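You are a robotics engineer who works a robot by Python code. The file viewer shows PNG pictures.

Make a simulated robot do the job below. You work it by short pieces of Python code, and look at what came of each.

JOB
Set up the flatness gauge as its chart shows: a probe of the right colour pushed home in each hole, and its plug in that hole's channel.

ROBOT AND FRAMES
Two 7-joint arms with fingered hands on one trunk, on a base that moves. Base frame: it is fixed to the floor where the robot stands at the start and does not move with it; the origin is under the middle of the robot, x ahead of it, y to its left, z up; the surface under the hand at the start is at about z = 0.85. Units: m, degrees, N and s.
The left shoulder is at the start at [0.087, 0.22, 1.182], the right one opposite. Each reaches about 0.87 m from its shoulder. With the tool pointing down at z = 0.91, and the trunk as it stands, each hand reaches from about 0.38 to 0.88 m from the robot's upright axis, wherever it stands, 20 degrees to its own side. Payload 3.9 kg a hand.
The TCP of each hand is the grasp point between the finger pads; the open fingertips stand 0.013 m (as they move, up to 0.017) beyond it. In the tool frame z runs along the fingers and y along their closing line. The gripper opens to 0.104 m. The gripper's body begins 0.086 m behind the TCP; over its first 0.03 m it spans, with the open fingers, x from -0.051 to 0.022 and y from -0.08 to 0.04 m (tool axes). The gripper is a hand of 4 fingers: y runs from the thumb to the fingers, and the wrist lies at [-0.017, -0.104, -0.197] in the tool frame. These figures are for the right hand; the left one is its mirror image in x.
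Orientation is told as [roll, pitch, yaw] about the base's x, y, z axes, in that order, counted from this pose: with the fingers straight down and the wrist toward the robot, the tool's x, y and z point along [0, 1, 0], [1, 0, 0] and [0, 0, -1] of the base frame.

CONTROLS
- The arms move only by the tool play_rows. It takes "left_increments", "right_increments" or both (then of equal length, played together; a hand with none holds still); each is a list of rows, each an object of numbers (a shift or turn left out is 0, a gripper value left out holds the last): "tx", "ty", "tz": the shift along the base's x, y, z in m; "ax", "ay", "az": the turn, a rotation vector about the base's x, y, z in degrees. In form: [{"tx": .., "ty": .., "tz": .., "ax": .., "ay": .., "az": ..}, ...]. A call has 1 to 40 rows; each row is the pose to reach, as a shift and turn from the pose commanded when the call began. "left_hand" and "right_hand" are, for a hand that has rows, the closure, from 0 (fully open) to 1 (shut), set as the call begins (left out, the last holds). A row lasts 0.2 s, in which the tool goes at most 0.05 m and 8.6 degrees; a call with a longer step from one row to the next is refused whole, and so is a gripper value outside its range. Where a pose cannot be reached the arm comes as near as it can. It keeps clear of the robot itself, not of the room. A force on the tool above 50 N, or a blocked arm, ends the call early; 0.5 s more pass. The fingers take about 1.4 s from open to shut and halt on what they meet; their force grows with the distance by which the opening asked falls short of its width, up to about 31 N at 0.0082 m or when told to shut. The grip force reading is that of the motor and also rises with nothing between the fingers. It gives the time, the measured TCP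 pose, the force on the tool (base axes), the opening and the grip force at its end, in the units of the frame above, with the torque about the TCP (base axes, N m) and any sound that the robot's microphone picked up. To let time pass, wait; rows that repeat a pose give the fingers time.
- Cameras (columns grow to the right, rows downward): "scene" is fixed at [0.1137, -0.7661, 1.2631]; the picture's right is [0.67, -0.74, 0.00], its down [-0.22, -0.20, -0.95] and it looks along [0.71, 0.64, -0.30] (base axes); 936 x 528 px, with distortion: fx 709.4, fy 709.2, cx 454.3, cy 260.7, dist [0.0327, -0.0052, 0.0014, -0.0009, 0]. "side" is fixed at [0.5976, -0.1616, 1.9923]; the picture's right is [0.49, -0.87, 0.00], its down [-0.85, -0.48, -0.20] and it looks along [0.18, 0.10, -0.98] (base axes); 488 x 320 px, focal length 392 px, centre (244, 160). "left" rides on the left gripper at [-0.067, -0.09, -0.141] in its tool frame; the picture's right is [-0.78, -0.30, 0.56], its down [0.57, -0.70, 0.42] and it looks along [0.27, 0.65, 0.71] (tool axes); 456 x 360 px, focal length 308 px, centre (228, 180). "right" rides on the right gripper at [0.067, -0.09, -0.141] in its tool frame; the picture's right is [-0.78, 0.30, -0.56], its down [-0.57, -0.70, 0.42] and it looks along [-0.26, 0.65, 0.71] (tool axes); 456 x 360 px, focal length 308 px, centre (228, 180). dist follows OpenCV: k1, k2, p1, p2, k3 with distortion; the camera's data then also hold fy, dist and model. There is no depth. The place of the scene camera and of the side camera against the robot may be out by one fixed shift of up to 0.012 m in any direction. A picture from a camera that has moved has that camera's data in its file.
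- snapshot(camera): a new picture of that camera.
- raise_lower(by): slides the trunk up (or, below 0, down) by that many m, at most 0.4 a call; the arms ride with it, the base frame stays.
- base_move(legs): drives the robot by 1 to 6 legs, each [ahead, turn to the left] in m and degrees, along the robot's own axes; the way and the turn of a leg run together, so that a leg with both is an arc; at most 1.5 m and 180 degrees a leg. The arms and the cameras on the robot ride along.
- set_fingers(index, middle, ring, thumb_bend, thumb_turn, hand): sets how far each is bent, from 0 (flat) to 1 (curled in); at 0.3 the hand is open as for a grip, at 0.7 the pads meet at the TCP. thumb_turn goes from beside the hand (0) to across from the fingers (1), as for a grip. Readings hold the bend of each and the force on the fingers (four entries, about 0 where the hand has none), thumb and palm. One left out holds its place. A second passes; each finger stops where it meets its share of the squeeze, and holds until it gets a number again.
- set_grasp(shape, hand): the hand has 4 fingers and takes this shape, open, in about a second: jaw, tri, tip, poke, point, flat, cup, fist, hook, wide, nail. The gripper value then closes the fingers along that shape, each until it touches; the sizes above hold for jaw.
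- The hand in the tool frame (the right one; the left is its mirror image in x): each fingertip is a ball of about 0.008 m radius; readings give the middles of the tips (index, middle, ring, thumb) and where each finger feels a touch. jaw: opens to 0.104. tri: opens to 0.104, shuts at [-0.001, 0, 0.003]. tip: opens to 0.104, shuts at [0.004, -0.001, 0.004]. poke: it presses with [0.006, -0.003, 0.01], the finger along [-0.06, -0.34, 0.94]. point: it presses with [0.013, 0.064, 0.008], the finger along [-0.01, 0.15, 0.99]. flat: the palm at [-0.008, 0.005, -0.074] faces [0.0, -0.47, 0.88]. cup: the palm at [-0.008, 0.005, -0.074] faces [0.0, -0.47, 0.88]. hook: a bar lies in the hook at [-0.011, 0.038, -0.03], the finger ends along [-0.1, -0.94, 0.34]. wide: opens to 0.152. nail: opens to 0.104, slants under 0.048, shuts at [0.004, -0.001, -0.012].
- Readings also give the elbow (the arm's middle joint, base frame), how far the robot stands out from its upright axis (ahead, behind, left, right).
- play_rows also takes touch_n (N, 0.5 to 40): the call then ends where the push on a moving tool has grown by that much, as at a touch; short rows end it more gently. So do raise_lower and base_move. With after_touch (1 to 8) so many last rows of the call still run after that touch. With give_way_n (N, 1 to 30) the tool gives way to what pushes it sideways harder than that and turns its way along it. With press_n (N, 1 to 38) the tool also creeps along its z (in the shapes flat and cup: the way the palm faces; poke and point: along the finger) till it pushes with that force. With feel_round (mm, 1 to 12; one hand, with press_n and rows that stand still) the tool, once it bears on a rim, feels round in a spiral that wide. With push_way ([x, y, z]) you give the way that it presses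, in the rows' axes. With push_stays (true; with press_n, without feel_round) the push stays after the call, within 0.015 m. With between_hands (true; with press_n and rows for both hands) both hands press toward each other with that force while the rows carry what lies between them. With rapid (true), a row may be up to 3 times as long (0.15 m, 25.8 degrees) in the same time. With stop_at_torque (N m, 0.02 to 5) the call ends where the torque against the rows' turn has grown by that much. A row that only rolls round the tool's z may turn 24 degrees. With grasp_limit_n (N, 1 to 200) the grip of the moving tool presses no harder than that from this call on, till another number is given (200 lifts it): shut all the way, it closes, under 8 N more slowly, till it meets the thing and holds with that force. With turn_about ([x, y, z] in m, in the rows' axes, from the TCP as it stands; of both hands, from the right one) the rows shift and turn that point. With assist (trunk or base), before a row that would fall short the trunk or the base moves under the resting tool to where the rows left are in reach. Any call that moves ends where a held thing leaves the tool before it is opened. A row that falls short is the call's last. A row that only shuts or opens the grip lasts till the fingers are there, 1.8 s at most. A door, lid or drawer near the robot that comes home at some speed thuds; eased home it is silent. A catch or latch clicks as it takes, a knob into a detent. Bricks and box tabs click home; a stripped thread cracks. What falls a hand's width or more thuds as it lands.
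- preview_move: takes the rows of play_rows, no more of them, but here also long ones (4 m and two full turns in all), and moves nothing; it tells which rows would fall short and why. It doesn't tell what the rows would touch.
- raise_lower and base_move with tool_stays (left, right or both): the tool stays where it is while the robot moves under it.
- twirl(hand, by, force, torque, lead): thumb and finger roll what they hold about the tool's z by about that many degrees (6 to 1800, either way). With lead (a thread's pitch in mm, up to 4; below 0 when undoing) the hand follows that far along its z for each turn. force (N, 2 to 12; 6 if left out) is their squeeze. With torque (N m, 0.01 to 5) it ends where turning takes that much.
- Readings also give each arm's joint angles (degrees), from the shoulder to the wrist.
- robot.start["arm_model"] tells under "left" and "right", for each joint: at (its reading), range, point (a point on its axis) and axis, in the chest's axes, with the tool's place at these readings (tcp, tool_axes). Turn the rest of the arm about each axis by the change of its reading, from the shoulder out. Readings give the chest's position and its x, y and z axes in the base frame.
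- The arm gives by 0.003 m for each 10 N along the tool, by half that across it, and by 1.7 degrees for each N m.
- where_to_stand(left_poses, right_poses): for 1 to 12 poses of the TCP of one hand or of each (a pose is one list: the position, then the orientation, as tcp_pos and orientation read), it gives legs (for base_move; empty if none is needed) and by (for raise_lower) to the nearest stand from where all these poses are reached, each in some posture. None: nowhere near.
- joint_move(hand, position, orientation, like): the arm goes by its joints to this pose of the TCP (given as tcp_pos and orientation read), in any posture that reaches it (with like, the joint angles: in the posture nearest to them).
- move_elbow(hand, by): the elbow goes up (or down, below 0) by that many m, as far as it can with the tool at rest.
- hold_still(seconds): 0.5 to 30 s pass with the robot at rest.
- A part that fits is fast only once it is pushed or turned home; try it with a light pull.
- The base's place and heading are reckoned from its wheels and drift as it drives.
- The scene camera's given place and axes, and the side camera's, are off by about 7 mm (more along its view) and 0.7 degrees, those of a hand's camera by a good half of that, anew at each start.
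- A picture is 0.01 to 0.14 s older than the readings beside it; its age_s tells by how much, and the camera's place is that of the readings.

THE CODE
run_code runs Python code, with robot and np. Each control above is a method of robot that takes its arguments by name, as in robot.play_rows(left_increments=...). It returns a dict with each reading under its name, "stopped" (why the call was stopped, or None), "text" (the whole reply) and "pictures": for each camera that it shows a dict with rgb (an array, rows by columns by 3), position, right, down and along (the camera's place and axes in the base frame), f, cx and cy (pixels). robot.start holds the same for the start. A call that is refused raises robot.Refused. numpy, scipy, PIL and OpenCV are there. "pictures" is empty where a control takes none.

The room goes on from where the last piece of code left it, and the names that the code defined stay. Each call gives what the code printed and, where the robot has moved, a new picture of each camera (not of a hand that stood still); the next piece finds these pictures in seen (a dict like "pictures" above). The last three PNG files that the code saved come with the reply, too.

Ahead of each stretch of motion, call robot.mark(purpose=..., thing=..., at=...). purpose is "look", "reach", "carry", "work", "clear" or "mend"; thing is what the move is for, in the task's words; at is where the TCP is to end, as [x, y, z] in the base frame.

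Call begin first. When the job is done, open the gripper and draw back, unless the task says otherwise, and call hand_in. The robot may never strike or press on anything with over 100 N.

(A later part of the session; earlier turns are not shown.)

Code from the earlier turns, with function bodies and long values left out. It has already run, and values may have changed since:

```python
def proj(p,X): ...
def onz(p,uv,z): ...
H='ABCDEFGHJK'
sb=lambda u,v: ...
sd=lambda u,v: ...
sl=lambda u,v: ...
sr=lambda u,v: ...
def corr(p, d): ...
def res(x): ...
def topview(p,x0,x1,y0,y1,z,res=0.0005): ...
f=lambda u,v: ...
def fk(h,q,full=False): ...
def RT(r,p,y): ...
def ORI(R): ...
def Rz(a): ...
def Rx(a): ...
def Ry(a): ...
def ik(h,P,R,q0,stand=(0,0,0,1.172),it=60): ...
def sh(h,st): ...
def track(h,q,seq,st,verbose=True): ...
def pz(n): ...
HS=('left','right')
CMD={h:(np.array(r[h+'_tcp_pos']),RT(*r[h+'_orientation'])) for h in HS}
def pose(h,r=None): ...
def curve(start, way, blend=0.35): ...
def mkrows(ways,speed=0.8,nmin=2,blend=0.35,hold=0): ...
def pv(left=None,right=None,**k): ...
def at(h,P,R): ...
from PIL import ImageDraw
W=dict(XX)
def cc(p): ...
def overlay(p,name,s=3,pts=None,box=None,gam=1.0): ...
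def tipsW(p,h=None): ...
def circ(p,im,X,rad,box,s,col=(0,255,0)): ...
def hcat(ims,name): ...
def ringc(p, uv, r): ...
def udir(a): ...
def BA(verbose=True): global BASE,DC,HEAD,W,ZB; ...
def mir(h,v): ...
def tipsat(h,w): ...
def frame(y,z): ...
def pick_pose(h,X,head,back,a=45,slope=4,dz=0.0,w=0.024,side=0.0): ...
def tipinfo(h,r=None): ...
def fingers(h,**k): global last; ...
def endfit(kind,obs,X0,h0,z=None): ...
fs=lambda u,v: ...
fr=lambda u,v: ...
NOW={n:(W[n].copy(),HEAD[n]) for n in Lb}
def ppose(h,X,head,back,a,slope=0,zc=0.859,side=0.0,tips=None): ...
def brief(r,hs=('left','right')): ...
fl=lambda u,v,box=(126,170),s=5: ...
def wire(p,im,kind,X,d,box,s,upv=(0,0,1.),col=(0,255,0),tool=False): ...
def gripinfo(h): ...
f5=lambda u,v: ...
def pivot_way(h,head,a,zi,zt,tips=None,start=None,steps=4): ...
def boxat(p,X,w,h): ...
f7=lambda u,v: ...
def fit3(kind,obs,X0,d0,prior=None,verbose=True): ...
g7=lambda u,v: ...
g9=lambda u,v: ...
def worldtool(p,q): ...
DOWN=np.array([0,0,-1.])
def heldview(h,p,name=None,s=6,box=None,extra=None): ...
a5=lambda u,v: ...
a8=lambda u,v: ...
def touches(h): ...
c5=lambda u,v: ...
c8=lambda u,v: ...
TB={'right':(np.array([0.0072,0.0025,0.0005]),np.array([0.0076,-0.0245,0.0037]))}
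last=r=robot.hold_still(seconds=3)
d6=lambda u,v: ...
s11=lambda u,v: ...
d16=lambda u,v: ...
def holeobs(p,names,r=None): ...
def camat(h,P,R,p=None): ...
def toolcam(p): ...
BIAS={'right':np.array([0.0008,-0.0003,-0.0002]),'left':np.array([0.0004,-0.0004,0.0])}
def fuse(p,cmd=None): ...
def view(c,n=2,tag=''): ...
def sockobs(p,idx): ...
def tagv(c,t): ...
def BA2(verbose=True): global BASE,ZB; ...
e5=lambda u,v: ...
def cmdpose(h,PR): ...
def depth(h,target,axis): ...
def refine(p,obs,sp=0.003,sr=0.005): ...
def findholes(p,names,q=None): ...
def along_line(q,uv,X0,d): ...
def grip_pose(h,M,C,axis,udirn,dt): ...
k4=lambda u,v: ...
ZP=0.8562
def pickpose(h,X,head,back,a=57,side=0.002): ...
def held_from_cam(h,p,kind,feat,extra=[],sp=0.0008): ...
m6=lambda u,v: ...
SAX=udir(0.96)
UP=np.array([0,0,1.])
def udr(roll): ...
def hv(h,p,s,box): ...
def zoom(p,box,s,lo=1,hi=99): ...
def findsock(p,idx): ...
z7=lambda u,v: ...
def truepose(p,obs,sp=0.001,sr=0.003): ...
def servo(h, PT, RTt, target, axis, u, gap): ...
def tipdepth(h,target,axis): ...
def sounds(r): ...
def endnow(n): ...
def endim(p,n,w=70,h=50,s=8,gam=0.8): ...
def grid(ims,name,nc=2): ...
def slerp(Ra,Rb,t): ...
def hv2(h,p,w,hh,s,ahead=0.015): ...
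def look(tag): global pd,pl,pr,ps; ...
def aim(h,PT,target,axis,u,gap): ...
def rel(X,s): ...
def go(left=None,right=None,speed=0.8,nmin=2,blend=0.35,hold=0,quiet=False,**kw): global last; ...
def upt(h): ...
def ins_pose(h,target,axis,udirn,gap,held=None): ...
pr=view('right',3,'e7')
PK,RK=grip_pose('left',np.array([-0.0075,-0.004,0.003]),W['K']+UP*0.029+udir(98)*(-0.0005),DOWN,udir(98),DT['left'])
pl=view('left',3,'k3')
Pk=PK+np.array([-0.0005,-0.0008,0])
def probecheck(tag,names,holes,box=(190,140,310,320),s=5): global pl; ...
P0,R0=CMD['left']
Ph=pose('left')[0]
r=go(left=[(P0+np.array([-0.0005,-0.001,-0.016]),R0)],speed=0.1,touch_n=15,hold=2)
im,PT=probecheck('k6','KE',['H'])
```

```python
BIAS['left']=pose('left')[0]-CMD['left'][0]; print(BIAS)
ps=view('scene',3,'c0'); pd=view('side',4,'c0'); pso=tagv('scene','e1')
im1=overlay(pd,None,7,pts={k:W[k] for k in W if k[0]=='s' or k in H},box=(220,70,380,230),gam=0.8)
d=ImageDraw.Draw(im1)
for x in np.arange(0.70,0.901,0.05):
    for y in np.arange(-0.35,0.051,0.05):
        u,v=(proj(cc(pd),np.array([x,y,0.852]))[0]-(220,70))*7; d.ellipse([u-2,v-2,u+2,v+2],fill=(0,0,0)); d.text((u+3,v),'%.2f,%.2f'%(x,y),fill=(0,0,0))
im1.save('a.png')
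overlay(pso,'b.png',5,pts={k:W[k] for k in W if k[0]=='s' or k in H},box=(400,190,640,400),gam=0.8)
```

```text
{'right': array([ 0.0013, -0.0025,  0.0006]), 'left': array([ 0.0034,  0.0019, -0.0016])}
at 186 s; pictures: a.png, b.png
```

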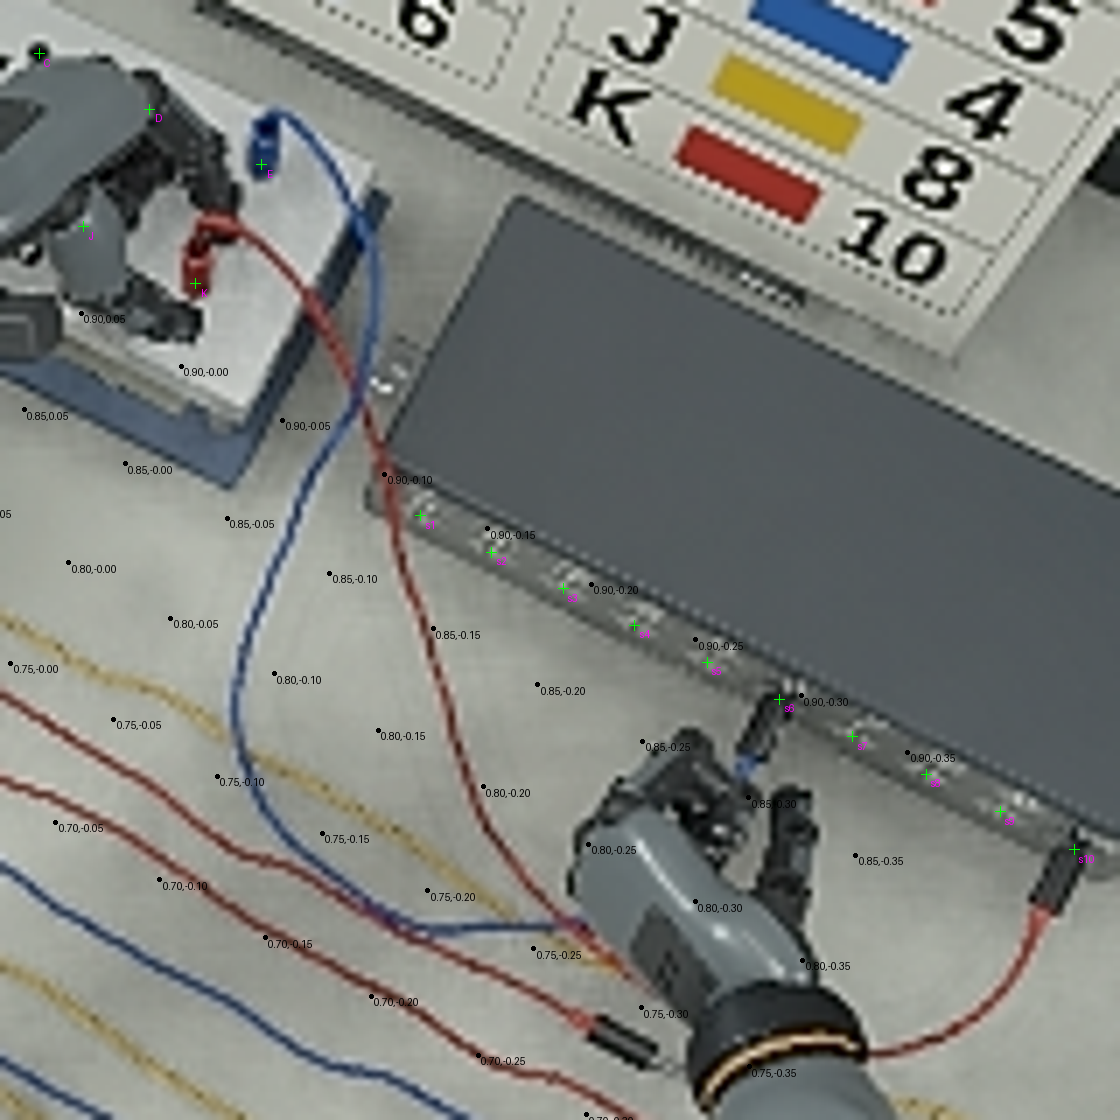

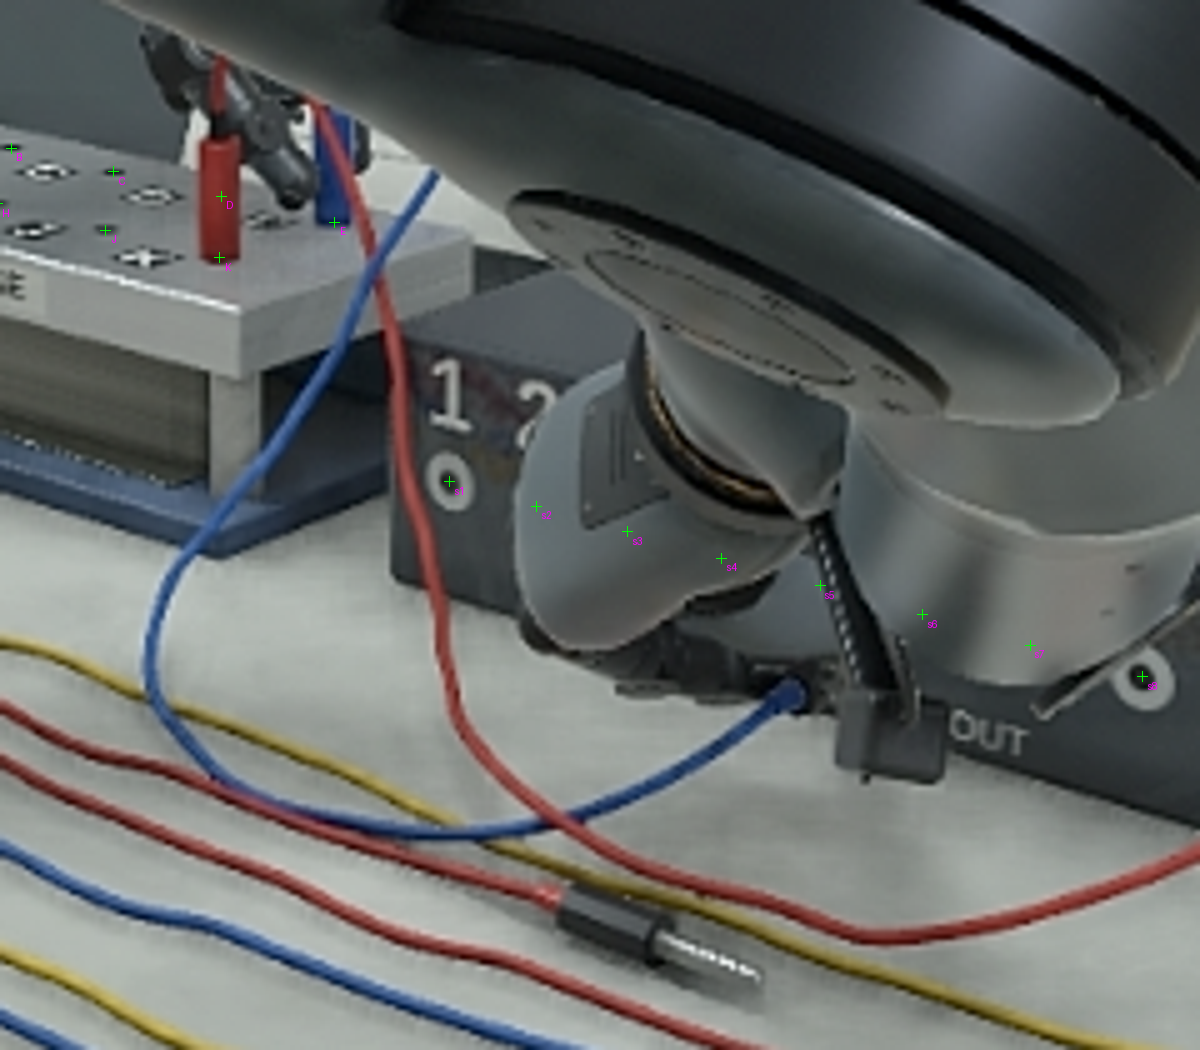

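```python
def cord3(pa,uva,pb,uvb):
    # 3D points for a polyline in picture a, matched on the polyline in picture b
    uvb=np.array(uvb,float); s=np.r_[0,np.cumsum(np.linalg.norm(np.diff(uvb,axis=0),axis=1))]; t=np.linspace(0,s[-1],600); B=np.c_[np.interp(t,s,uvb[:,0]),np.interp(t,s,uvb[:,1])]
    out=[]
    for uv in uva:
        zs=np.linspace(0.85,1.05,201); X=np.array([onz(cc(pa),uv,z) for z in zs]).reshape(-1,3); U=proj(cc(pb),X)
        D=np.linalg.norm(U[:,None]-B[None],axis=2).min(1); i=D.argmin(); out.append(np.r_[X[i],D[i]])
    return np.array(out)
a=lambda L:np.array(L)/7+(220,70); b=lambda L:np.array(L)/5+(400,190)
print(cord3(pd,a([(310,300),(360,400),(385,470),(400,560),(430,640),(455,730),(482,810),(540,890)]),pso,b([(315,100),(360,200),(385,300),(400,400),(410,490),(440,600),(447,690),(470,745),(540,810),(620,860),(700,890)])).round(3))
print(cord3(pd,a([(375,300),(355,410),(300,510),(260,600),(237,690),(255,800),(320,875)]),pso,b([(435,175),(370,270),(330,370),(260,465),(180,565),(150,650),(160,710),(215,775),(300,815),(430,835)])).round(3))
ST=(0.2972,-0.0592,-10,1.262)
HP={h:('probe',mir(h,[0.002,-0.003,0.0095]),mir(h,[-0.53,-0.07,0.845])) for h in HS}; HG={h:('plug',mir(h,[0.007,-0.003,0.007]),mir(h,[-0.53,-0.1,0.845])) for h in HS}
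P3,R3=pickpose('right',*NOW['3R'],0.009,a=58)
for u in (270,255,240):
    PF,RF=ins_pose('right',W['F'],DOWN,udir(u),0.01,HP['right']); print(u)
    track('right',last['right_joint angles'],[('pick',P3,R3),('mid',np.array([0.72,-0.2,1.08]),slerp(R3,RF,0.6)),('F',PF,RF),('home',PF-UP*0.045,RF)],ST)
for u in (330,315):
    PF,RF=ins_pose('right',W['J'],DOWN,udir(u),0.01,HP['right']); print(u)
    track('right',last['right_joint angles'],[('pick',P3,R3),('mid',np.array([0.72,-0.2,1.08]),slerp(R3,RF,0.6)),('J',PF,RF),('home',PF-UP*0.045,RF)],ST)
P3l,R3l=pickpose('left',*NOW['3L'],0.005,a=58); P2,R2=ins_pose('left',W['s2'],SAX,udr(0),0.01,HG['left']); PG,RG=ins_pose('left',W['G'],DOWN,udir(45),0.01,HP['left'])
track('left',last['left_joint angles'],[('pick',P3l,R3l),('mid',np.array([0.78,-0.05,0.97]),slerp(R3l,R2,0.6)),('s2',P2,R2),('home',P2+SAX*0.04,R2)],ST)
track('left',last['left_joint angles'],[('G',PG,RG)],ST)
```

```text
[[ 0.914 -0.048  0.975  0.138]
 [ 0.91  -0.079  0.899  0.028]
 [ 0.902 -0.099  0.85   0.214]
 [ 0.84  -0.128  0.972  0.05 ]
 [ 0.837 -0.151  0.886  0.041]
 [ 0.806 -0.178  0.901  0.115]
 [ 0.789 -0.204  0.865  0.028]
 [ 0.772 -0.24   0.859  0.161]]
[[ 0.931 -0.069  0.96   0.111]
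 [ 0.891 -0.083  0.947  0.051]
 [ 0.856 -0.079  0.903  0.077]
 [ 0.819 -0.082  0.882  0.221]
 [ 0.786 -0.09   0.856  0.091]
 [ 0.745 -0.12   0.875  4.786]
 [ 0.726 -0.158  0.913  0.149]]
270
  pick [ 37  60 -79  98  -4 -81  50] err 0.000 jump  11 elbow [ 0.44 -0.53  1.15]
   mid [ 47  54 -53 143  37 -99  74] err 0.024 jump   7 elbow [ 0.5  -0.52  1.17]
     F [ 71  -9 -75  57  27 -45  98] err 0.000 jump  13 elbow [ 0.6  -0.21  1.16]
  home [ 73 -10 -86  51  29 -37 106] err 0.000 jump   1 elbow [ 0.6  -0.2   1.16]
255
  pick [ 37  60 -79  98  -4 -81  50] err 0.000 jump  11 elbow [ 0.44 -0.53  1.15]
   mid [  50   52  -58  143   31 -106   83] err 0.020 jump   6 elbow [ 0.51 -0.5   1.17]
     F [ 74 -12 -80  55  22 -56 118] err 0.000 jump  13 elbow [ 0.6  -0.19  1.17]
  home [ 74 -15 -88  49  23 -50 123] err 0.000 jump   1 elbow [ 0.59 -0.18  1.16]
240
  pick [ 37  60 -79  98  -4 -81  50] err 0.000 jump  11 elbow [ 0.44 -0.53  1.15]
   mid [  54   49  -63  143   29 -114   94] err 0.009 jump   7 elbow [ 0.53 -0.49  1.17]
     F [ 80 -19 -85  48  26 -65 133] err 0.000 jump  15 elbow [ 0.59 -0.15  1.19]
  home [ 80 -22 -95  40  30 -59 137] err 0.020 jump   1 elbow [ 0.58 -0.14  1.18]
330
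  pick [ 37  60 -79  98  -4 -81  50] err 0.000 jump  11 elbow [ 0.44 -0.53  1.15]
   mid [ 55  63 -49 138  70 -80  35] err 0.000 jump   7 elbow [ 0.49 -0.54  1.22]
     J [ 84 -10 -35  13  96 -70 -36] err 0.015 jump  34 elbow [ 0.62 -0.19  1.23]
  home [ 79 -12 -35  13  93 -67 -39] err 0.027 jump   2 elbow [ 0.61 -0.19  1.21]
315
  pick [ 37  60 -79  98  -4 -81  50] err 0.000 jump  11 elbow [ 0.44 -0.53  1.15]
   mid [ 52  62 -48 141  62 -83  45] err 0.000 jump   7 elbow [ 0.49 -0.54  1.21]
     J [ 68   7 -52  56  90 -54  -2] err 0.000 jump  13 elbow [ 0.62 -0.29  1.17]
  home [ 66   4 -53  49  92 -52  -8] err 0.000 jump   0 elbow [ 0.61 -0.28  1.16]
  pick [   2   11  -38   95  -50 -103   24] err 0.000 jump   8 elbow [0.45 0.18 0.98]
   mid [ -6  14 -49 122 -46 -69 -15] err 0.000 jump   4 elbow [0.4  0.2  0.98]
    s2 [ 10  29 -53 109 -13 -33 -26] err 0.000 jump   3 elbow [0.5  0.25 1.  ]
  home [ 16  29 -53 104  -8 -31 -27] err 0.000 jump   0 elbow [0.52 0.25 1.01]
     G [ 22  46   3  84  91 -86 -18] err 0.000 jump   7 elbow [0.57 0.32 1.09]
at 186 s; pictures: none, as the robot has not moved
```

```python
grid([endim(ps,'3L'),endim(pd,'3L',47,33,12),endim(ps,'3R',90,60,6),endim(pd,'3R',47,33,12)],'a.png')
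```

```text
at 186 s; pictures: a.png
```

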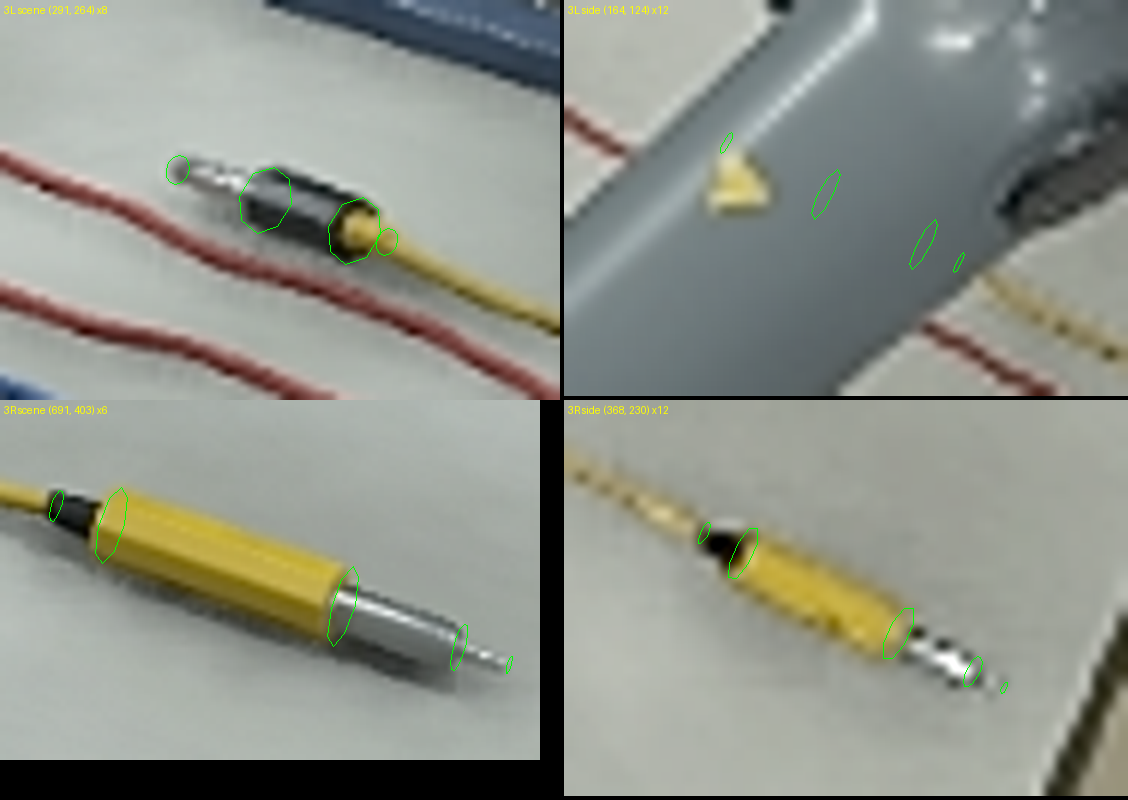

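```python
BIAS['right']=0.5*BIAS['right']+0.5*(pose('right')[0]-CMD['right'][0]); print(BIAS)
PL,RL=pickpose('left',*NOW['3L'],0.006,a=58); PR_,RR_=pickpose('right',*NOW['3R'],0.010,a=58)
Pl,Rl=CMD['left']; Pr,Rr=CMD['right']
robot.mark(purpose='clear',thing='red probe in K and blue plug in channel 6',at=(Pl+udir(98)*0.035+UP*0.035).tolist())
go(left=[(Pl+udir(98)*0.035+UP*0.035,Rl)],right=[(Pr-SAX*0.025+UP*0.035,Rr)],speed=0.5,quiet=True)
wl=[(np.array([0.83,0.09,1.0]),slerp(Rl,RL,0.35)),(PL+UP*0.075,slerp(Rl,RL,0.92)),(PL+UP*0.03,RL)]
wr=[(np.array([0.80,-0.37,0.98]),slerp(Rr,RR_,0.35)),(PR_+UP*0.075,slerp(Rr,RR_,0.95)),(PR_+UP*0.03,RR_)]
pv(left=wl,right=wr,speed=0.8)
robot.mark(purpose='reach',thing='yellow lead: plug (left hand) and probe (right hand)',at=PL.tolist())
r=go(left=wl,right=wr,speed=0.8)
fingers('left',index=0.73,thumb_bend=0.55); fingers('right',index=0.73,thumb_bend=0.55)
def rebias(hs=HS,w=0.6,n=1):
    for h in hs:
        e=pose(h)[0]-CMD[h][0]; print(h,'err-bias',np.round(1000*(e-BIAS[h]),1)); BIAS[h]=BIAS[h]+w*(e-BIAS[h])
rebias()
look('h3')
grid([endim(pl,'3L',150,120,5,0.7),endim(pr,'3R',150,120,5,0.7)],'a.png')
```

```text
{'right': array([ 0.0032, -0.001 ,  0.0008]), 'left': array([ 0.0034,  0.0019, -0.0016])}
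rows 16
every row is in reach
left fingertips at the last pose, as now bent (base frame): [[0.787, 0.114, 0.886], [0.776, 0.072, 0.936], [0.774, 0.077, 0.955], [0.746, 0.11, 0.892]]
right fingertips at the last pose, as now bent (base frame): [[0.801, -0.525, 0.886], [0.789, -0.484, 0.935], [0.787, -0.49, 0.954], [0.763, -0.523, 0.89]]
t 191.1 stopped: None
left tcp [0.775, 0.1134, 0.8963] [58.3, 5.8, 5.5] F [0.3, 0.1, -0.5] T [0.0, 0.0, -0.01] w 0.0259 ff 0.0 q [7, 19, -43, 101, -42, -111, 25]
right tcp [0.7903, -0.5243, 0.8967] [-57.6, 4.1, -4.3] F [-0.1, 0.0, 0.3] T [0.01, 0.02, -0.02] w 0.0235 ff 0.2 q [57, 65, -99, 104, 7, -82, 60]
left w 0.0154 ff 0.1 bend [0.73, 1.0, 1.0, 0.6, 0.95] F [1.4, -0.3, -0.2] stopped None
left index [0.7764 0.1098 0.8903] thumb [0.7452 0.1096 0.892 ] tool [-0.0071  0.0014  0.    ] [-0.0069 -0.0297  0.003 ] forces [0.0, 0.0, 0.1, 0.0, 0.1, 0.0] {}
right w 0.0156 ff 0.0 bend [0.73, 1.0, 1.0, 0.6, 0.95] F [0.3, 0.9, 1.4] stopped None
right index [ 0.791  -0.5211  0.8905] thumb [ 0.7601 -0.5216  0.8914] tool [0.0072 0.0007 0.0006] [ 0.0068 -0.03    0.0036] forces [0.0, 0.0, 0.0, 0.0, 0.0, 0.0] {}
left err-bias [0.2 0.1 1.1]
right err-bias [2.9 2.5 1.4]
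at 193 s; pictures: scene, right, left, side, a.png
```

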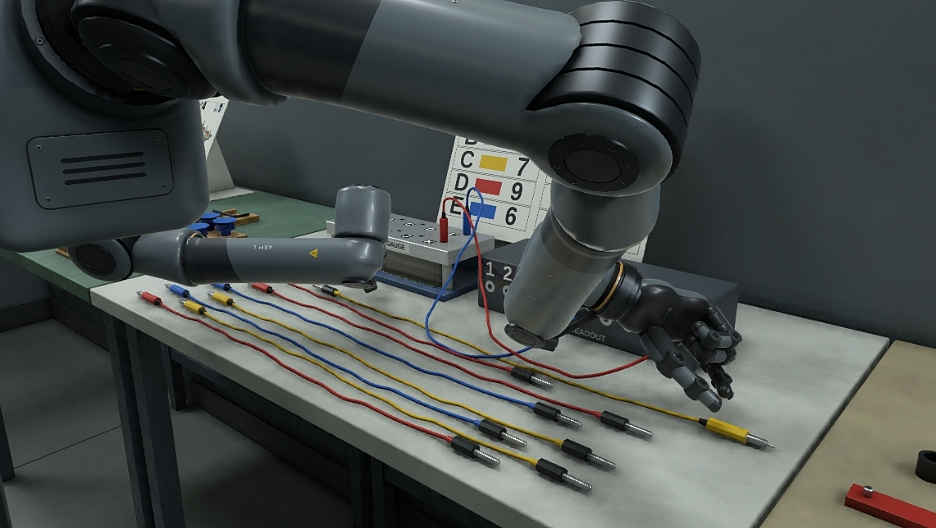

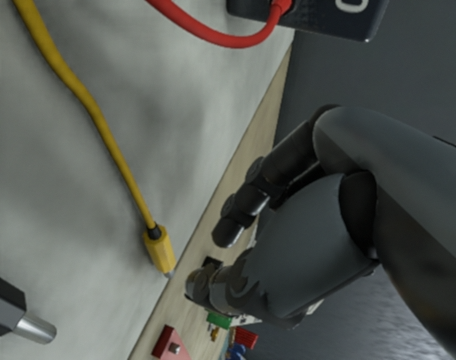

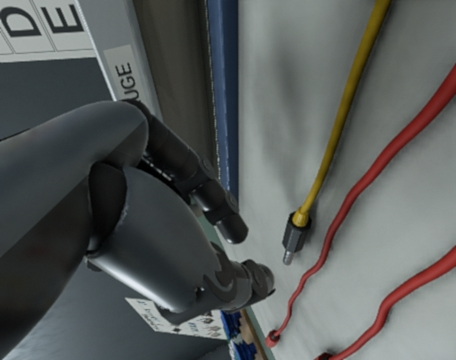

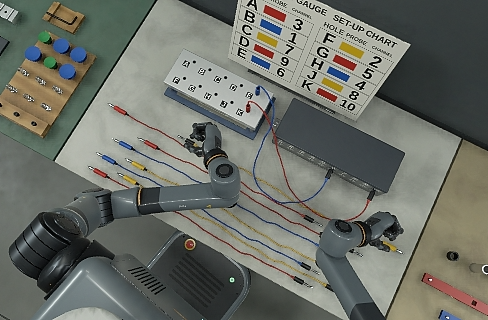

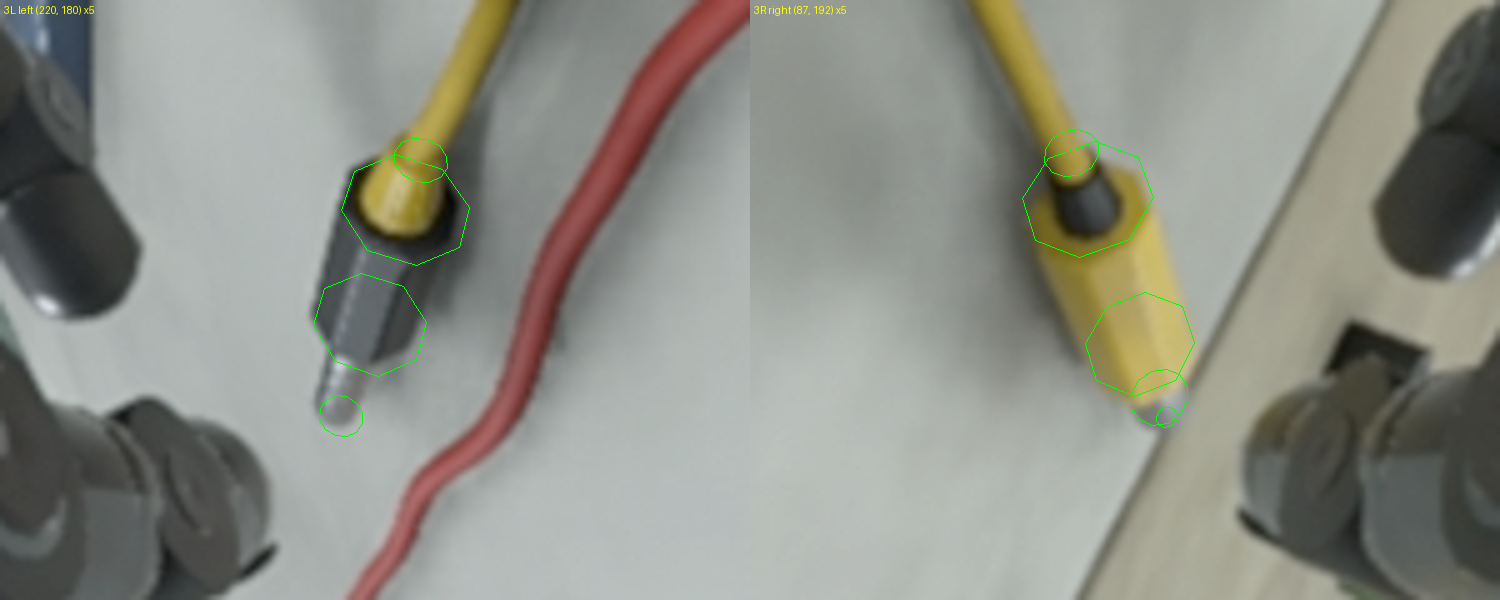

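```python
def pick(items,lift=0.02,tb=0.64):
    # items: {hand:(name,back)}
    T={h:pickpose(h,*NOW[n],back,a=58) for h,(n,back) in items.items()}
    r=go(**{h:[(P+UP*0.012,R),(P-UP*0.002,R)] for h,(P,R) in T.items()},speed=0.2,blend=0.1)
    for h in T: touches(h)
    for h in T: fingers(h,thumb_bend=tb); gripinfo(h)
    return T
T=pick({'left':('3L',0.006),'right':('3R',0.010)})
```

```text
t 194.3 stopped: None
left tcp [0.7748, 0.1121, 0.8656] [58.1, 5.9, 5.4] F [1.6, 0.0, 2.8] T [0.0, 0.03, -0.03] w 0.0157 ff 0.2 q [3, 13, -39, 95, -48, -104, 25]
right tcp [0.7884, -0.526, 0.8629] [-57.6, 4.1, -4.1] F [-0.2, 0.6, 2.1] T [-0.02, 0.05, 0.04] w 0.016 ff 1.4 q [55, 62, -100, 99, 5, -80, 62]
left touch world []
right touch world [[0.7868, -0.5279, 0.8493], None, None, [0.7529, -0.5285, 0.8494]]
left w 0.0085 ff 14.1 bend [0.72, 1.0, 1.0, 0.64, 0.96] F [-2.4, 1.6, 9.5] stopped None
left index [0.7783 0.1111 0.8603] thumb [0.7555 0.1095 0.8601] tool [-0.0069  0.0051  0.0012] [-0.0088 -0.0176  0.003 ] forces [12.8, 0.0, 0.0, 0.1, 14.4, 0.1] {'left_touch': [[-0.0094, 0.0008, 0.0025], None, None, [-0.0093, -0.0129, 0.0039]]}
left pinch centre [-0.0078 -0.0063  0.0021] line [ 0.0831  0.9934 -0.0788] contacts [([-2.5, -4.3, 1.3], 27), ([-0.5, 4.7, 0.9], 19)]
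right w 0.0095 ff 15.4 bend [0.71, 1.0, 1.0, 0.61, 0.95] F [0.1, -2.1, 7.5] stopped None
right index [ 0.7939 -0.5276  0.8579] thumb [ 0.7699 -0.5233  0.8572] tool [0.0076 0.0062 0.0022] [ 0.011  -0.0179  0.0013] forces [10.8, 0.1, 0.0, 0.1, 18.9, 0.1] {'right_touch': [[0.0094, 0.0021, 0.0024], None, None, [0.0122, -0.0157, 0.0073]]}
right pinch centre [ 0.0093 -0.0058  0.0018] line [-0.1396  0.9895  0.037 ] contacts [([1.8, -4.1, 0.2], 16), ([1.2, 2.2, 6.0], 70)]
at 197 s; pictures: scene, right, left, side
```

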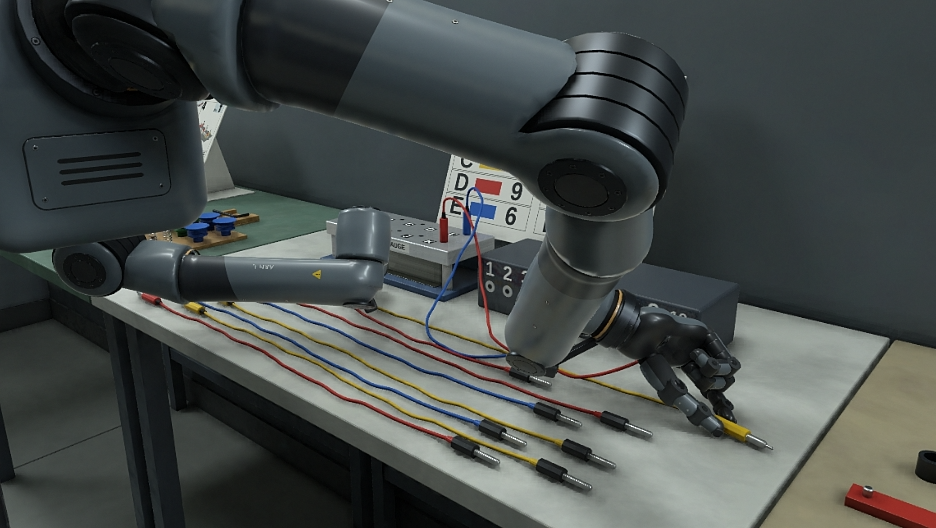

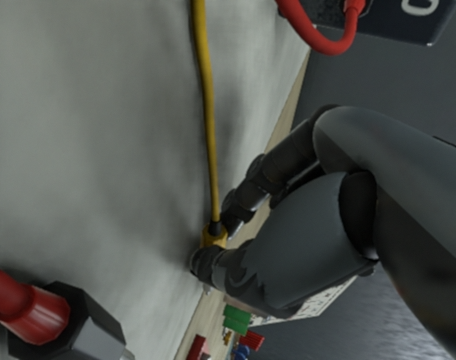

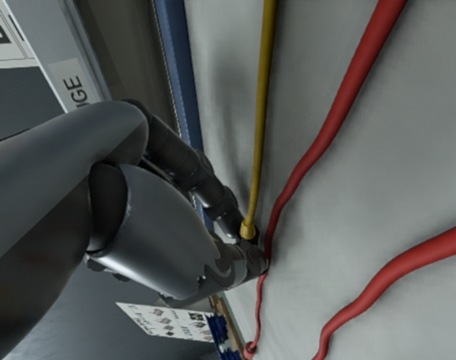

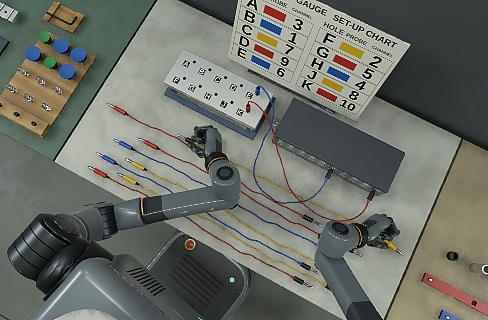

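```python
def lift(hs,dz=0.02,tag='g'):
    global pl,pr
    r=go(**{h:[(CMD[h][0]+UP*dz,CMD[h][1])] for h in hs},speed=0.2)
    for h in hs: gripinfo(h); print(r[h+'_finger forces'],r[h+'_bend'])
    look(tag); ims=[]
    if 'left' in hs: ims.append(zoom(pl,(215,195,280,305),8))
    if 'right' in hs: ims.append(zoom(pr,(180,195,245,305),8))
    hcat(ims,'a.png')
robot.mark(purpose='carry',thing='yellow lead: plug to channel 2, probe to hole F',at=[0.83,-0.155,0.897])
lift(HS,tag='g3')
```

```text
t 198.3 stopped: stopped in row 4 (left hand): the held thing left the tool; the commanded pose is now the measured one
left tcp [0.7758, 0.1137, 0.8815] [58.2, 5.9, 5.4] F [0.7, -0.1, 0.9] T [-0.01, -0.03, -0.01] w 0.0037 ff 0.1 q [3, 14, -39, 97, -48, -105, 22]
right tcp [0.7873, -0.5279, 0.8804] [-57.7, 4.0, -4.2] F [0.6, 0.6, -0.6] T [0.01, 0.02, -0.02] w 0.0061 ff 0.0 q [57, 64, -101, 103, 6, -81, 61]
left pinch centre [-0.0072 -0.0076  0.0024] line [ 0.0427  0.9612 -0.2724] contacts []
[0.0, 0.0, 0.0, 0.1, 0.1, 0.1] [0.73, 1.0, 1.0, 0.65, 0.96]
right pinch centre [ 0.0106 -0.0087  0.0021] line [-0.3901  0.9102 -0.1393] contacts []
[0.0, 0.0, 0.0, 0.0, 0.0, 0.0] [0.73, 1.0, 1.0, 0.63, 0.91]
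at 198 s; pictures: scene, right, left, side, a.png
```

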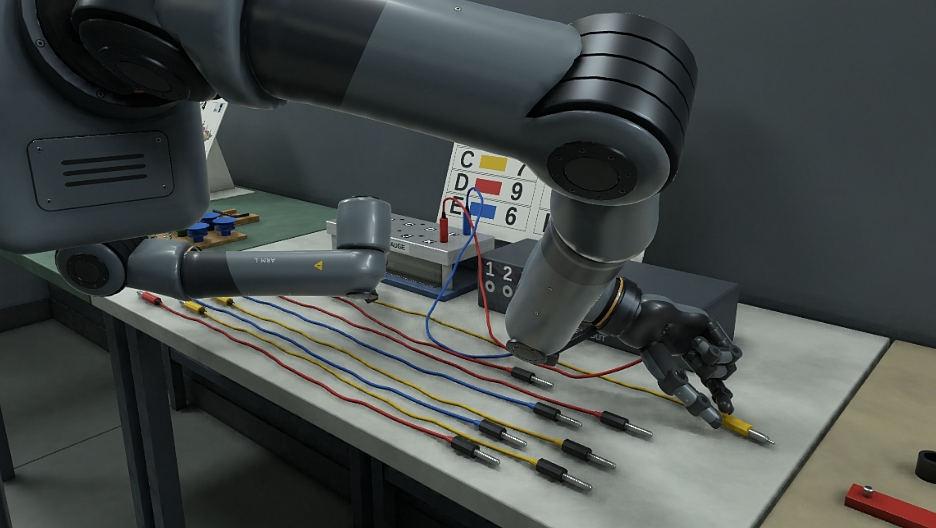

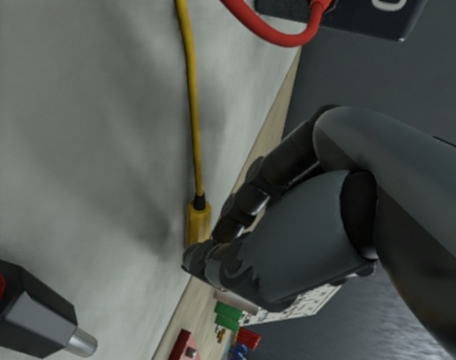

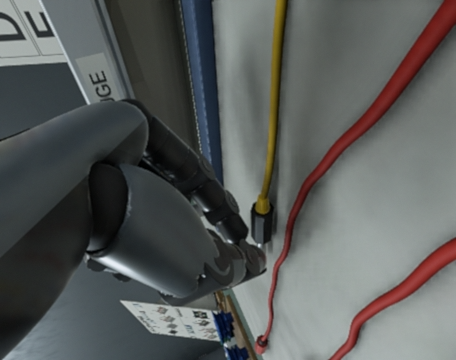

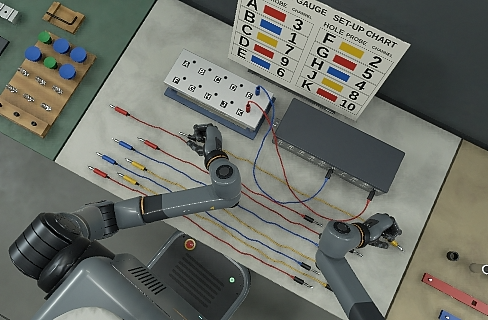

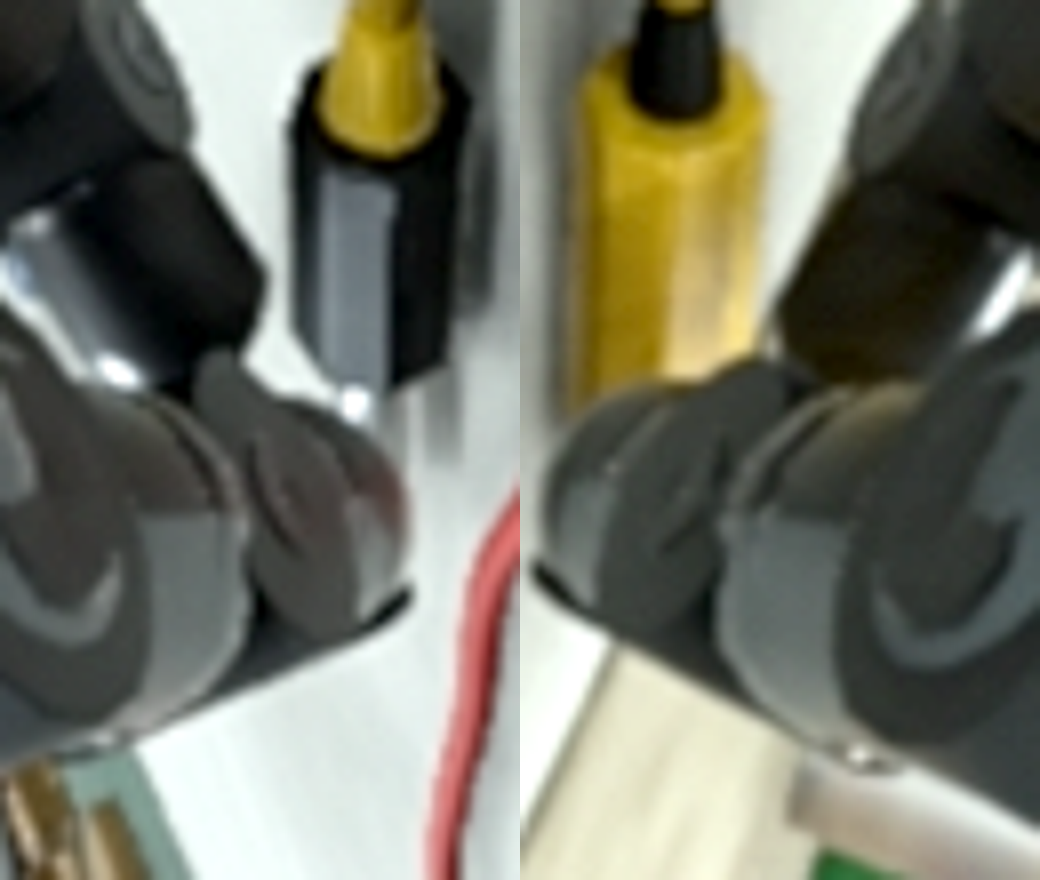

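```python
print(last['text'][:1500])
a=endfit('plug',[(pl,'rear',(215+380/8,195+112/8)),(pl,'boot',(215+388/8,195+15/8)),(pl,'front',(215+365/8,195+335/8))],*NOW['3L'],z=ZP)
b=endfit('probe',[(pr,'rear',(180+(678-520)/8,195+97/8)),(pr,'boot',(180+(682-520)/8,195+2/8)),(ps,'tip',(774.5,443))],*NOW['3R'])
print(NOW['3L'],NOW['3R']); old=(NOW['3L'],NOW['3R']); NOW['3L']=a; NOW['3R']=b
grid([endim(pl,'3L',110,110,5,0.7),endim(pd,'3L',46,46,12),endim(ps,'3L',70,70,8),endim(pr,'3R',110,110,5,0.7),endim(pd,'3R',46,46,12),endim(ps,'3R',90,90,6)],'a.png',3)
```

```text
time_s: 198.3
left_tcp_pos: [0.7758, 0.1137, 0.8815]
left_orientation: [58.2, 5.9, 5.4]
left_wrist_force: [0.7, -0.1, 0.9]
left_wrist_torque: [-0.01, -0.03, -0.01]
left_grip_width: 0.0037
left_finger_force: 0.1
left_shape: fingers
left_bend: [0.73, 1.0, 1.0, 0.65, 0.96]
left_finger forces: [0.0, 0.0, 0.0, 0.1, 0.1, 0.1]
left_fingertips: [[-0.0068, 0.0014, -0.0002], [0.0105, -0.0068, -0.0563], [0.0298, -0.0105, -0.0611], [-0.0076, -0.0166, 0.0049]]
left_joint angles: [3.3, 13.5, -38.7, 97.4, -48.1, -105.1, 22.5]
left_elbow: [0.4531, 0.1895, 0.9781]
right_tcp_pos: [0.7873, -0.5279, 0.8804]
right_orientation: [-57.7, 4.0, -4.2]
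right_wrist_force: [0.6, 0.6, -0.6]
right_wrist_torque: [0.01, 0.02, -0.02]
right_grip_width: 0.0061
right_finger_force: 0.0
right_shape: fingers
right_bend: [0.73, 1.0, 1.0, 0.63, 0.91]
right_finger forces: [0.0, 0.0, 0.0, 0.0, 0.0, 0.0]
right_fingertips: [[0.0064, 0.0011, 0.0006], [-0.0107, -0.0064, -0.0561], [-0.0299, -0.0098, -0.0606], [0.0148, -0.0185, 0.0036]]
right_joint angles: [57.0, 64.1, -101.1, 102.6, 6.5, -81.2, 61.4]
right_elbow: [0.4806, -0.5437, 1.2073]
left joints allow a turn about the tool's z of: [80.0, -60.0]
right joints allow a turn about the tool's z of: [130.0, -170.0]
trunk travel left (down, up): [-0.713, 0.227]
robot x, y, heading: [0.297, -0.0592, -10.2]
stands out: [0.608, 0.24, 0.343, 0.518]
chest position: [0.2969, -0.0614, 1.2608]
chest axes: [[0.9843, -0.1763, -0.0002], [0.1763, 0.9843, 0.0001], [0.0002, -0.0001, 1.0]]
st
plug [ 0.7804  0.12   97.6195] [-0.1 -0.1 -1.   0.8  1.6 -0.9]
probe [   0.7905   -0.5327 -101.0982] [-1.1 -0.2 -0.9 -1.   0.9  1.4]
(array([0.763 , 0.116 , 0.8567]), np.float64(91.3)) (array([ 0.7753, -0.534 ,  0.8567]), np.float64(-88.7))
at 198 s; pictures: a.png
```

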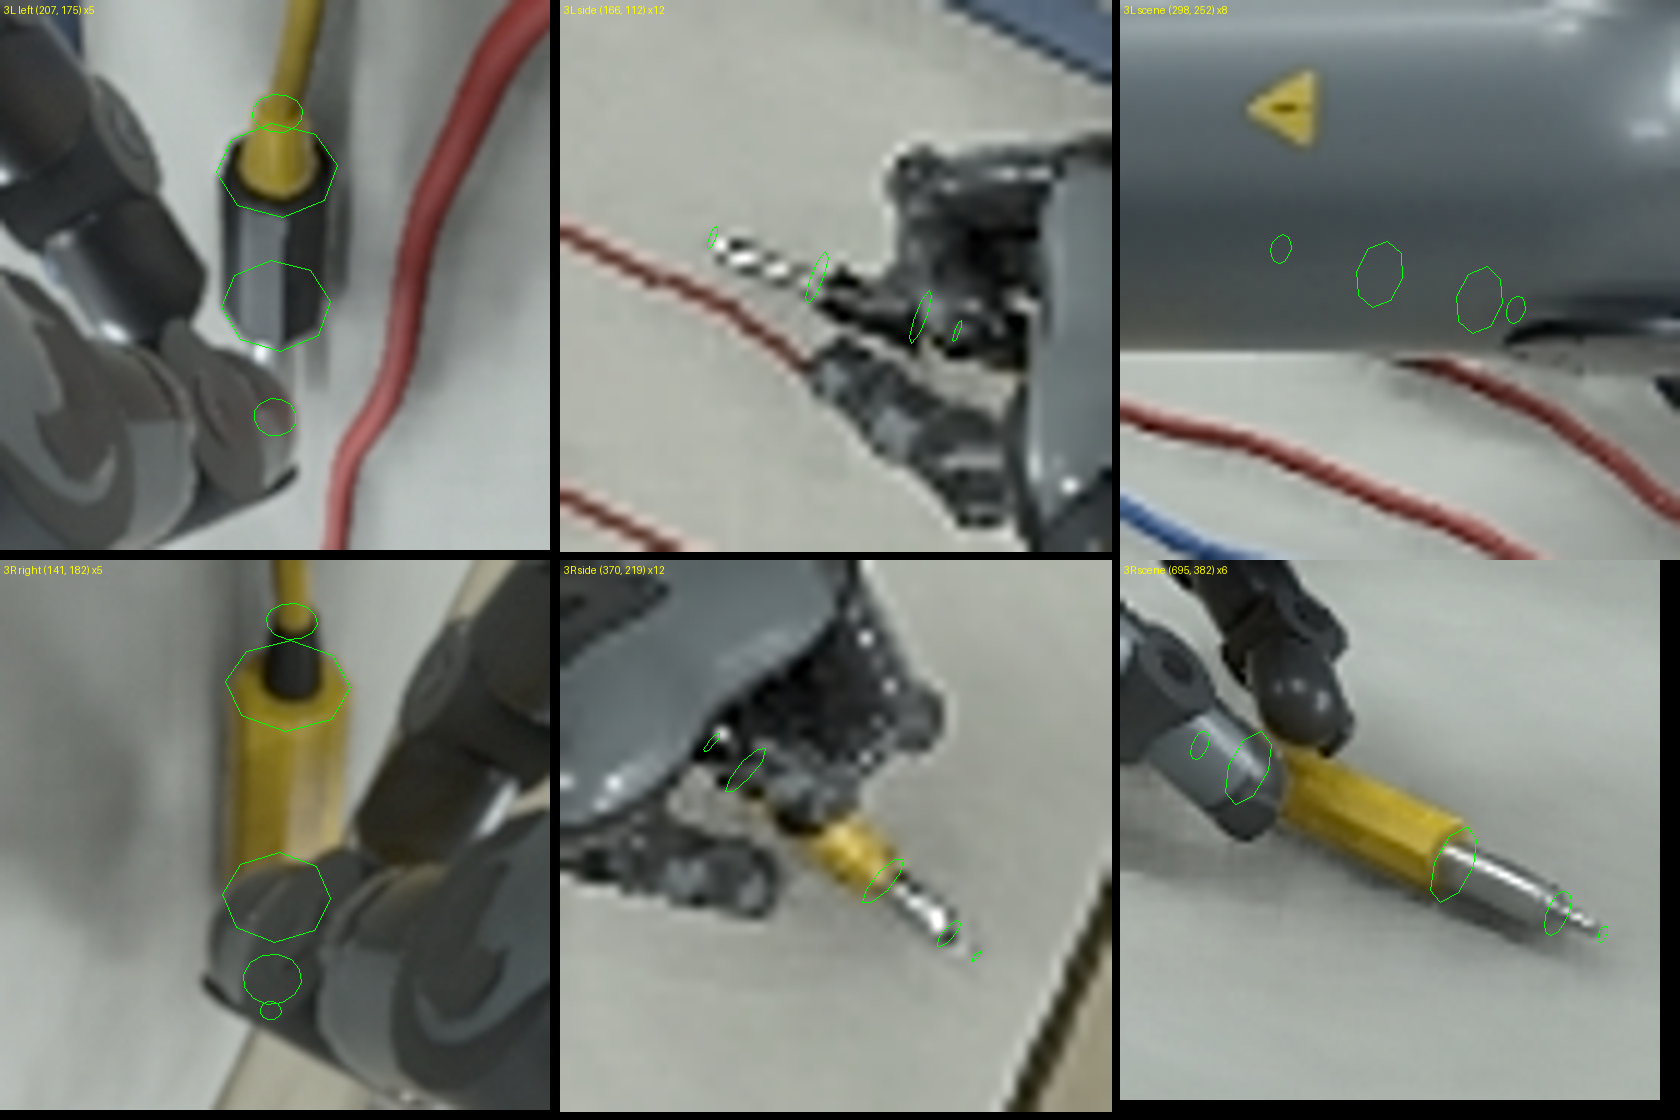

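```python
X,hd=NOW['3L']; d=udir(hd); n=np.cross(d,UP); n*=np.sign(n[0])
for uv in [(470,100),(430,200),(405,280),(398,370),(370,425),(342,480),(337,540)]:
    Y=np.array(onz(cc(pl),(207+uv[0]/5,175+uv[1]/5),0.852)).ravel(); print(np.round(Y,4),'along %.1f side %.1f'%(1000*(Y-X)@d,1000*(Y-X)@n))
def pickpose(h,X,head,back,a=58,side=0.002,slope=4): return cmdpose(h,ppose(h,X,head,back,a,slope=slope,zc=0.859,tips=TB[h],side=side))
rebias()
for h,nm,bk in (('left','3L',0.006),('right','3R',0.010)):
    P,R=pickpose(h,*NOW[nm],bk); print(h,P,ORI(R),CMD[h][0])
    for t in ([0.007,0.0015,0.0003],[0.0075,-0.0295,0.0033],[0.007,0.008,0.002],[0.0085,-0.016,0.004]): print('  ',P+BIAS[h]+R@mir(h,t))
    print('   cam',P+BIAS[h]+R@mir(h,[0.067,-0.09,-0.141]))
```

```text
[0.76   0.0645 0.852 ] along -52.3 side -27.6
[0.7613 0.0836 0.852 ] along -33.5 side -23.8
[0.7616 0.1008 0.852 ] along -16.5 side -21.2
[0.7587 0.1178 0.852 ] along 0.6 side -21.8
[0.7606 0.1377 0.852 ] along 20.2 side -17.3
[0.7628 0.1619 0.852 ] along 43.9 side -11.9
[0.7605 0.1805 0.852 ] along 62.6 side -11.8
left err-bias [0. 0. 0.]
right err-bias [ 0.  0. -0.]
left [0.7896 0.1168 0.8657] [58.4307  9.5029 12.3973] [0.7722 0.1117 0.8825]
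   [0.7943 0.1155 0.8584]
   [0.7636 0.1111 0.8616]
   [0.8001 0.1183 0.8565]
   [0.7764 0.114  0.8582]
   cam [ 0.7425 -0.0513  0.8961]
right [ 0.7995 -0.529   0.8631] [-58.5208   8.2793 -16.4291] [ 0.7824 -0.5284  0.8787]
   [ 0.806  -0.5254  0.8585]
   [ 0.7756 -0.5189  0.861 ]
   [ 0.8116 -0.5286  0.8567]
   [ 0.7883 -0.5227  0.8579]
   cam [ 0.7652 -0.3551  0.8941]
at 198 s; pictures: none, as the robot has not moved
```

```python
robot.mark(purpose='mend',thing='take the yellow plug and probe again',at=[0.79,0.117,0.866])
for h in HS: fingers(h,index=0.73,thumb_bend=0.55,thumb_turn=0.95)
def down(items,side=0.002):
    T={h:pickpose(h,*NOW[n],back,side=side) for h,(n,back) in items.items()}
    go(**{h:([(P+UP*0.016,R)] if np.linalg.norm((P-CMD[h][0])[:2])>0.004 else [])+[(P+UP*0.004,R)] for h,(P,R) in T.items()},speed=0.3,blend=0.1,quiet=True)
    for h,(P,R) in T.items():
        r=go(**{h:[(P-UP*0.004,R)]},speed=0.06,touch_n=1.5); print('dz',np.round(1000*(CMD[h][0]-P),1),r[h+'_finger forces']); touches(h)
    return T
T=down({'left':('3L',0.006),'right':('3R',0.010)},side=0.0025)
pl=view('left',2,'d3'); pr=view('right',2,'d3')
grid([endim(pl,'3L',110,110,6,0.7),endim(pr,'3R',110,110,6,0.7)],'a.png')
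```

```text
left w 0.0153 ff 0.2 bend [0.73, 1.0, 1.0, 0.6, 0.95] F [0.3, -0.3, 0.3] stopped None
left index [0.7768 0.11   0.8757] thumb [0.7458 0.1108 0.8762] tool [-0.0068  0.0014 -0.0002] [-0.0071 -0.0293  0.0043] forces [0.1, 0.1, 0.1, 0.0, 0.0, 0.1] {}
right w 0.0154 ff 0.2 bend [0.73, 1.0, 1.0, 0.6, 0.96] F [0.1, -0.5, 0.8] stopped None
right index [ 0.7881 -0.5249  0.8745] thumb [ 0.7583 -0.5246  0.8747] tool [0.0064 0.0011 0.0006] [ 0.007  -0.0286  0.0032] forces [0.0, 0.0, 0.0, 0.0, 0.1, 0.0] {}
t 203.2 stopped: stopped in row 4 (left hand): the force on the tool changed by as much as was asked; the commanded pose now lies on the row's line, as far along as the tool got
left tcp [0.7939, 0.1183, 0.8639] [58.4, 9.4, 12.4] F [0.0, 0.5, 0.2] T [0.01, 0.01, 0.03] w 0.016 ff 0.6 q [9, 10, -34, 88, -45, -107, 24]
dz [ 0.   0.  -0.8] [0.6, 0.0, 0.0, 0.0, 0.1, 0.0]
left touch world [[0.7909, 0.1196, 0.8493], None, None, None]
t 204.8 stopped: stopped in row 5 (right hand): the force on the tool changed by as much as was asked; the commanded pose now lies on the row's line, as far along as the tool got
right tcp [0.8069, -0.5276, 0.8636] [-58.5, 8.3, -16.3] F [-0.9, 0.5, 2.7] T [0.0, -0.02, 0.02] w 0.0148 ff 1.2 q [57, 53, -97, 89, 20, -87, 58]
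dz [ 0.   0.  -1.2] [2.2, 0.1, 0.0, 0.0, 0.0, 0.0]
right touch world [[0.8032, -0.5292, 0.85], None, None, None]
at 205 s; pictures: scene, right, left, side, a.png
```

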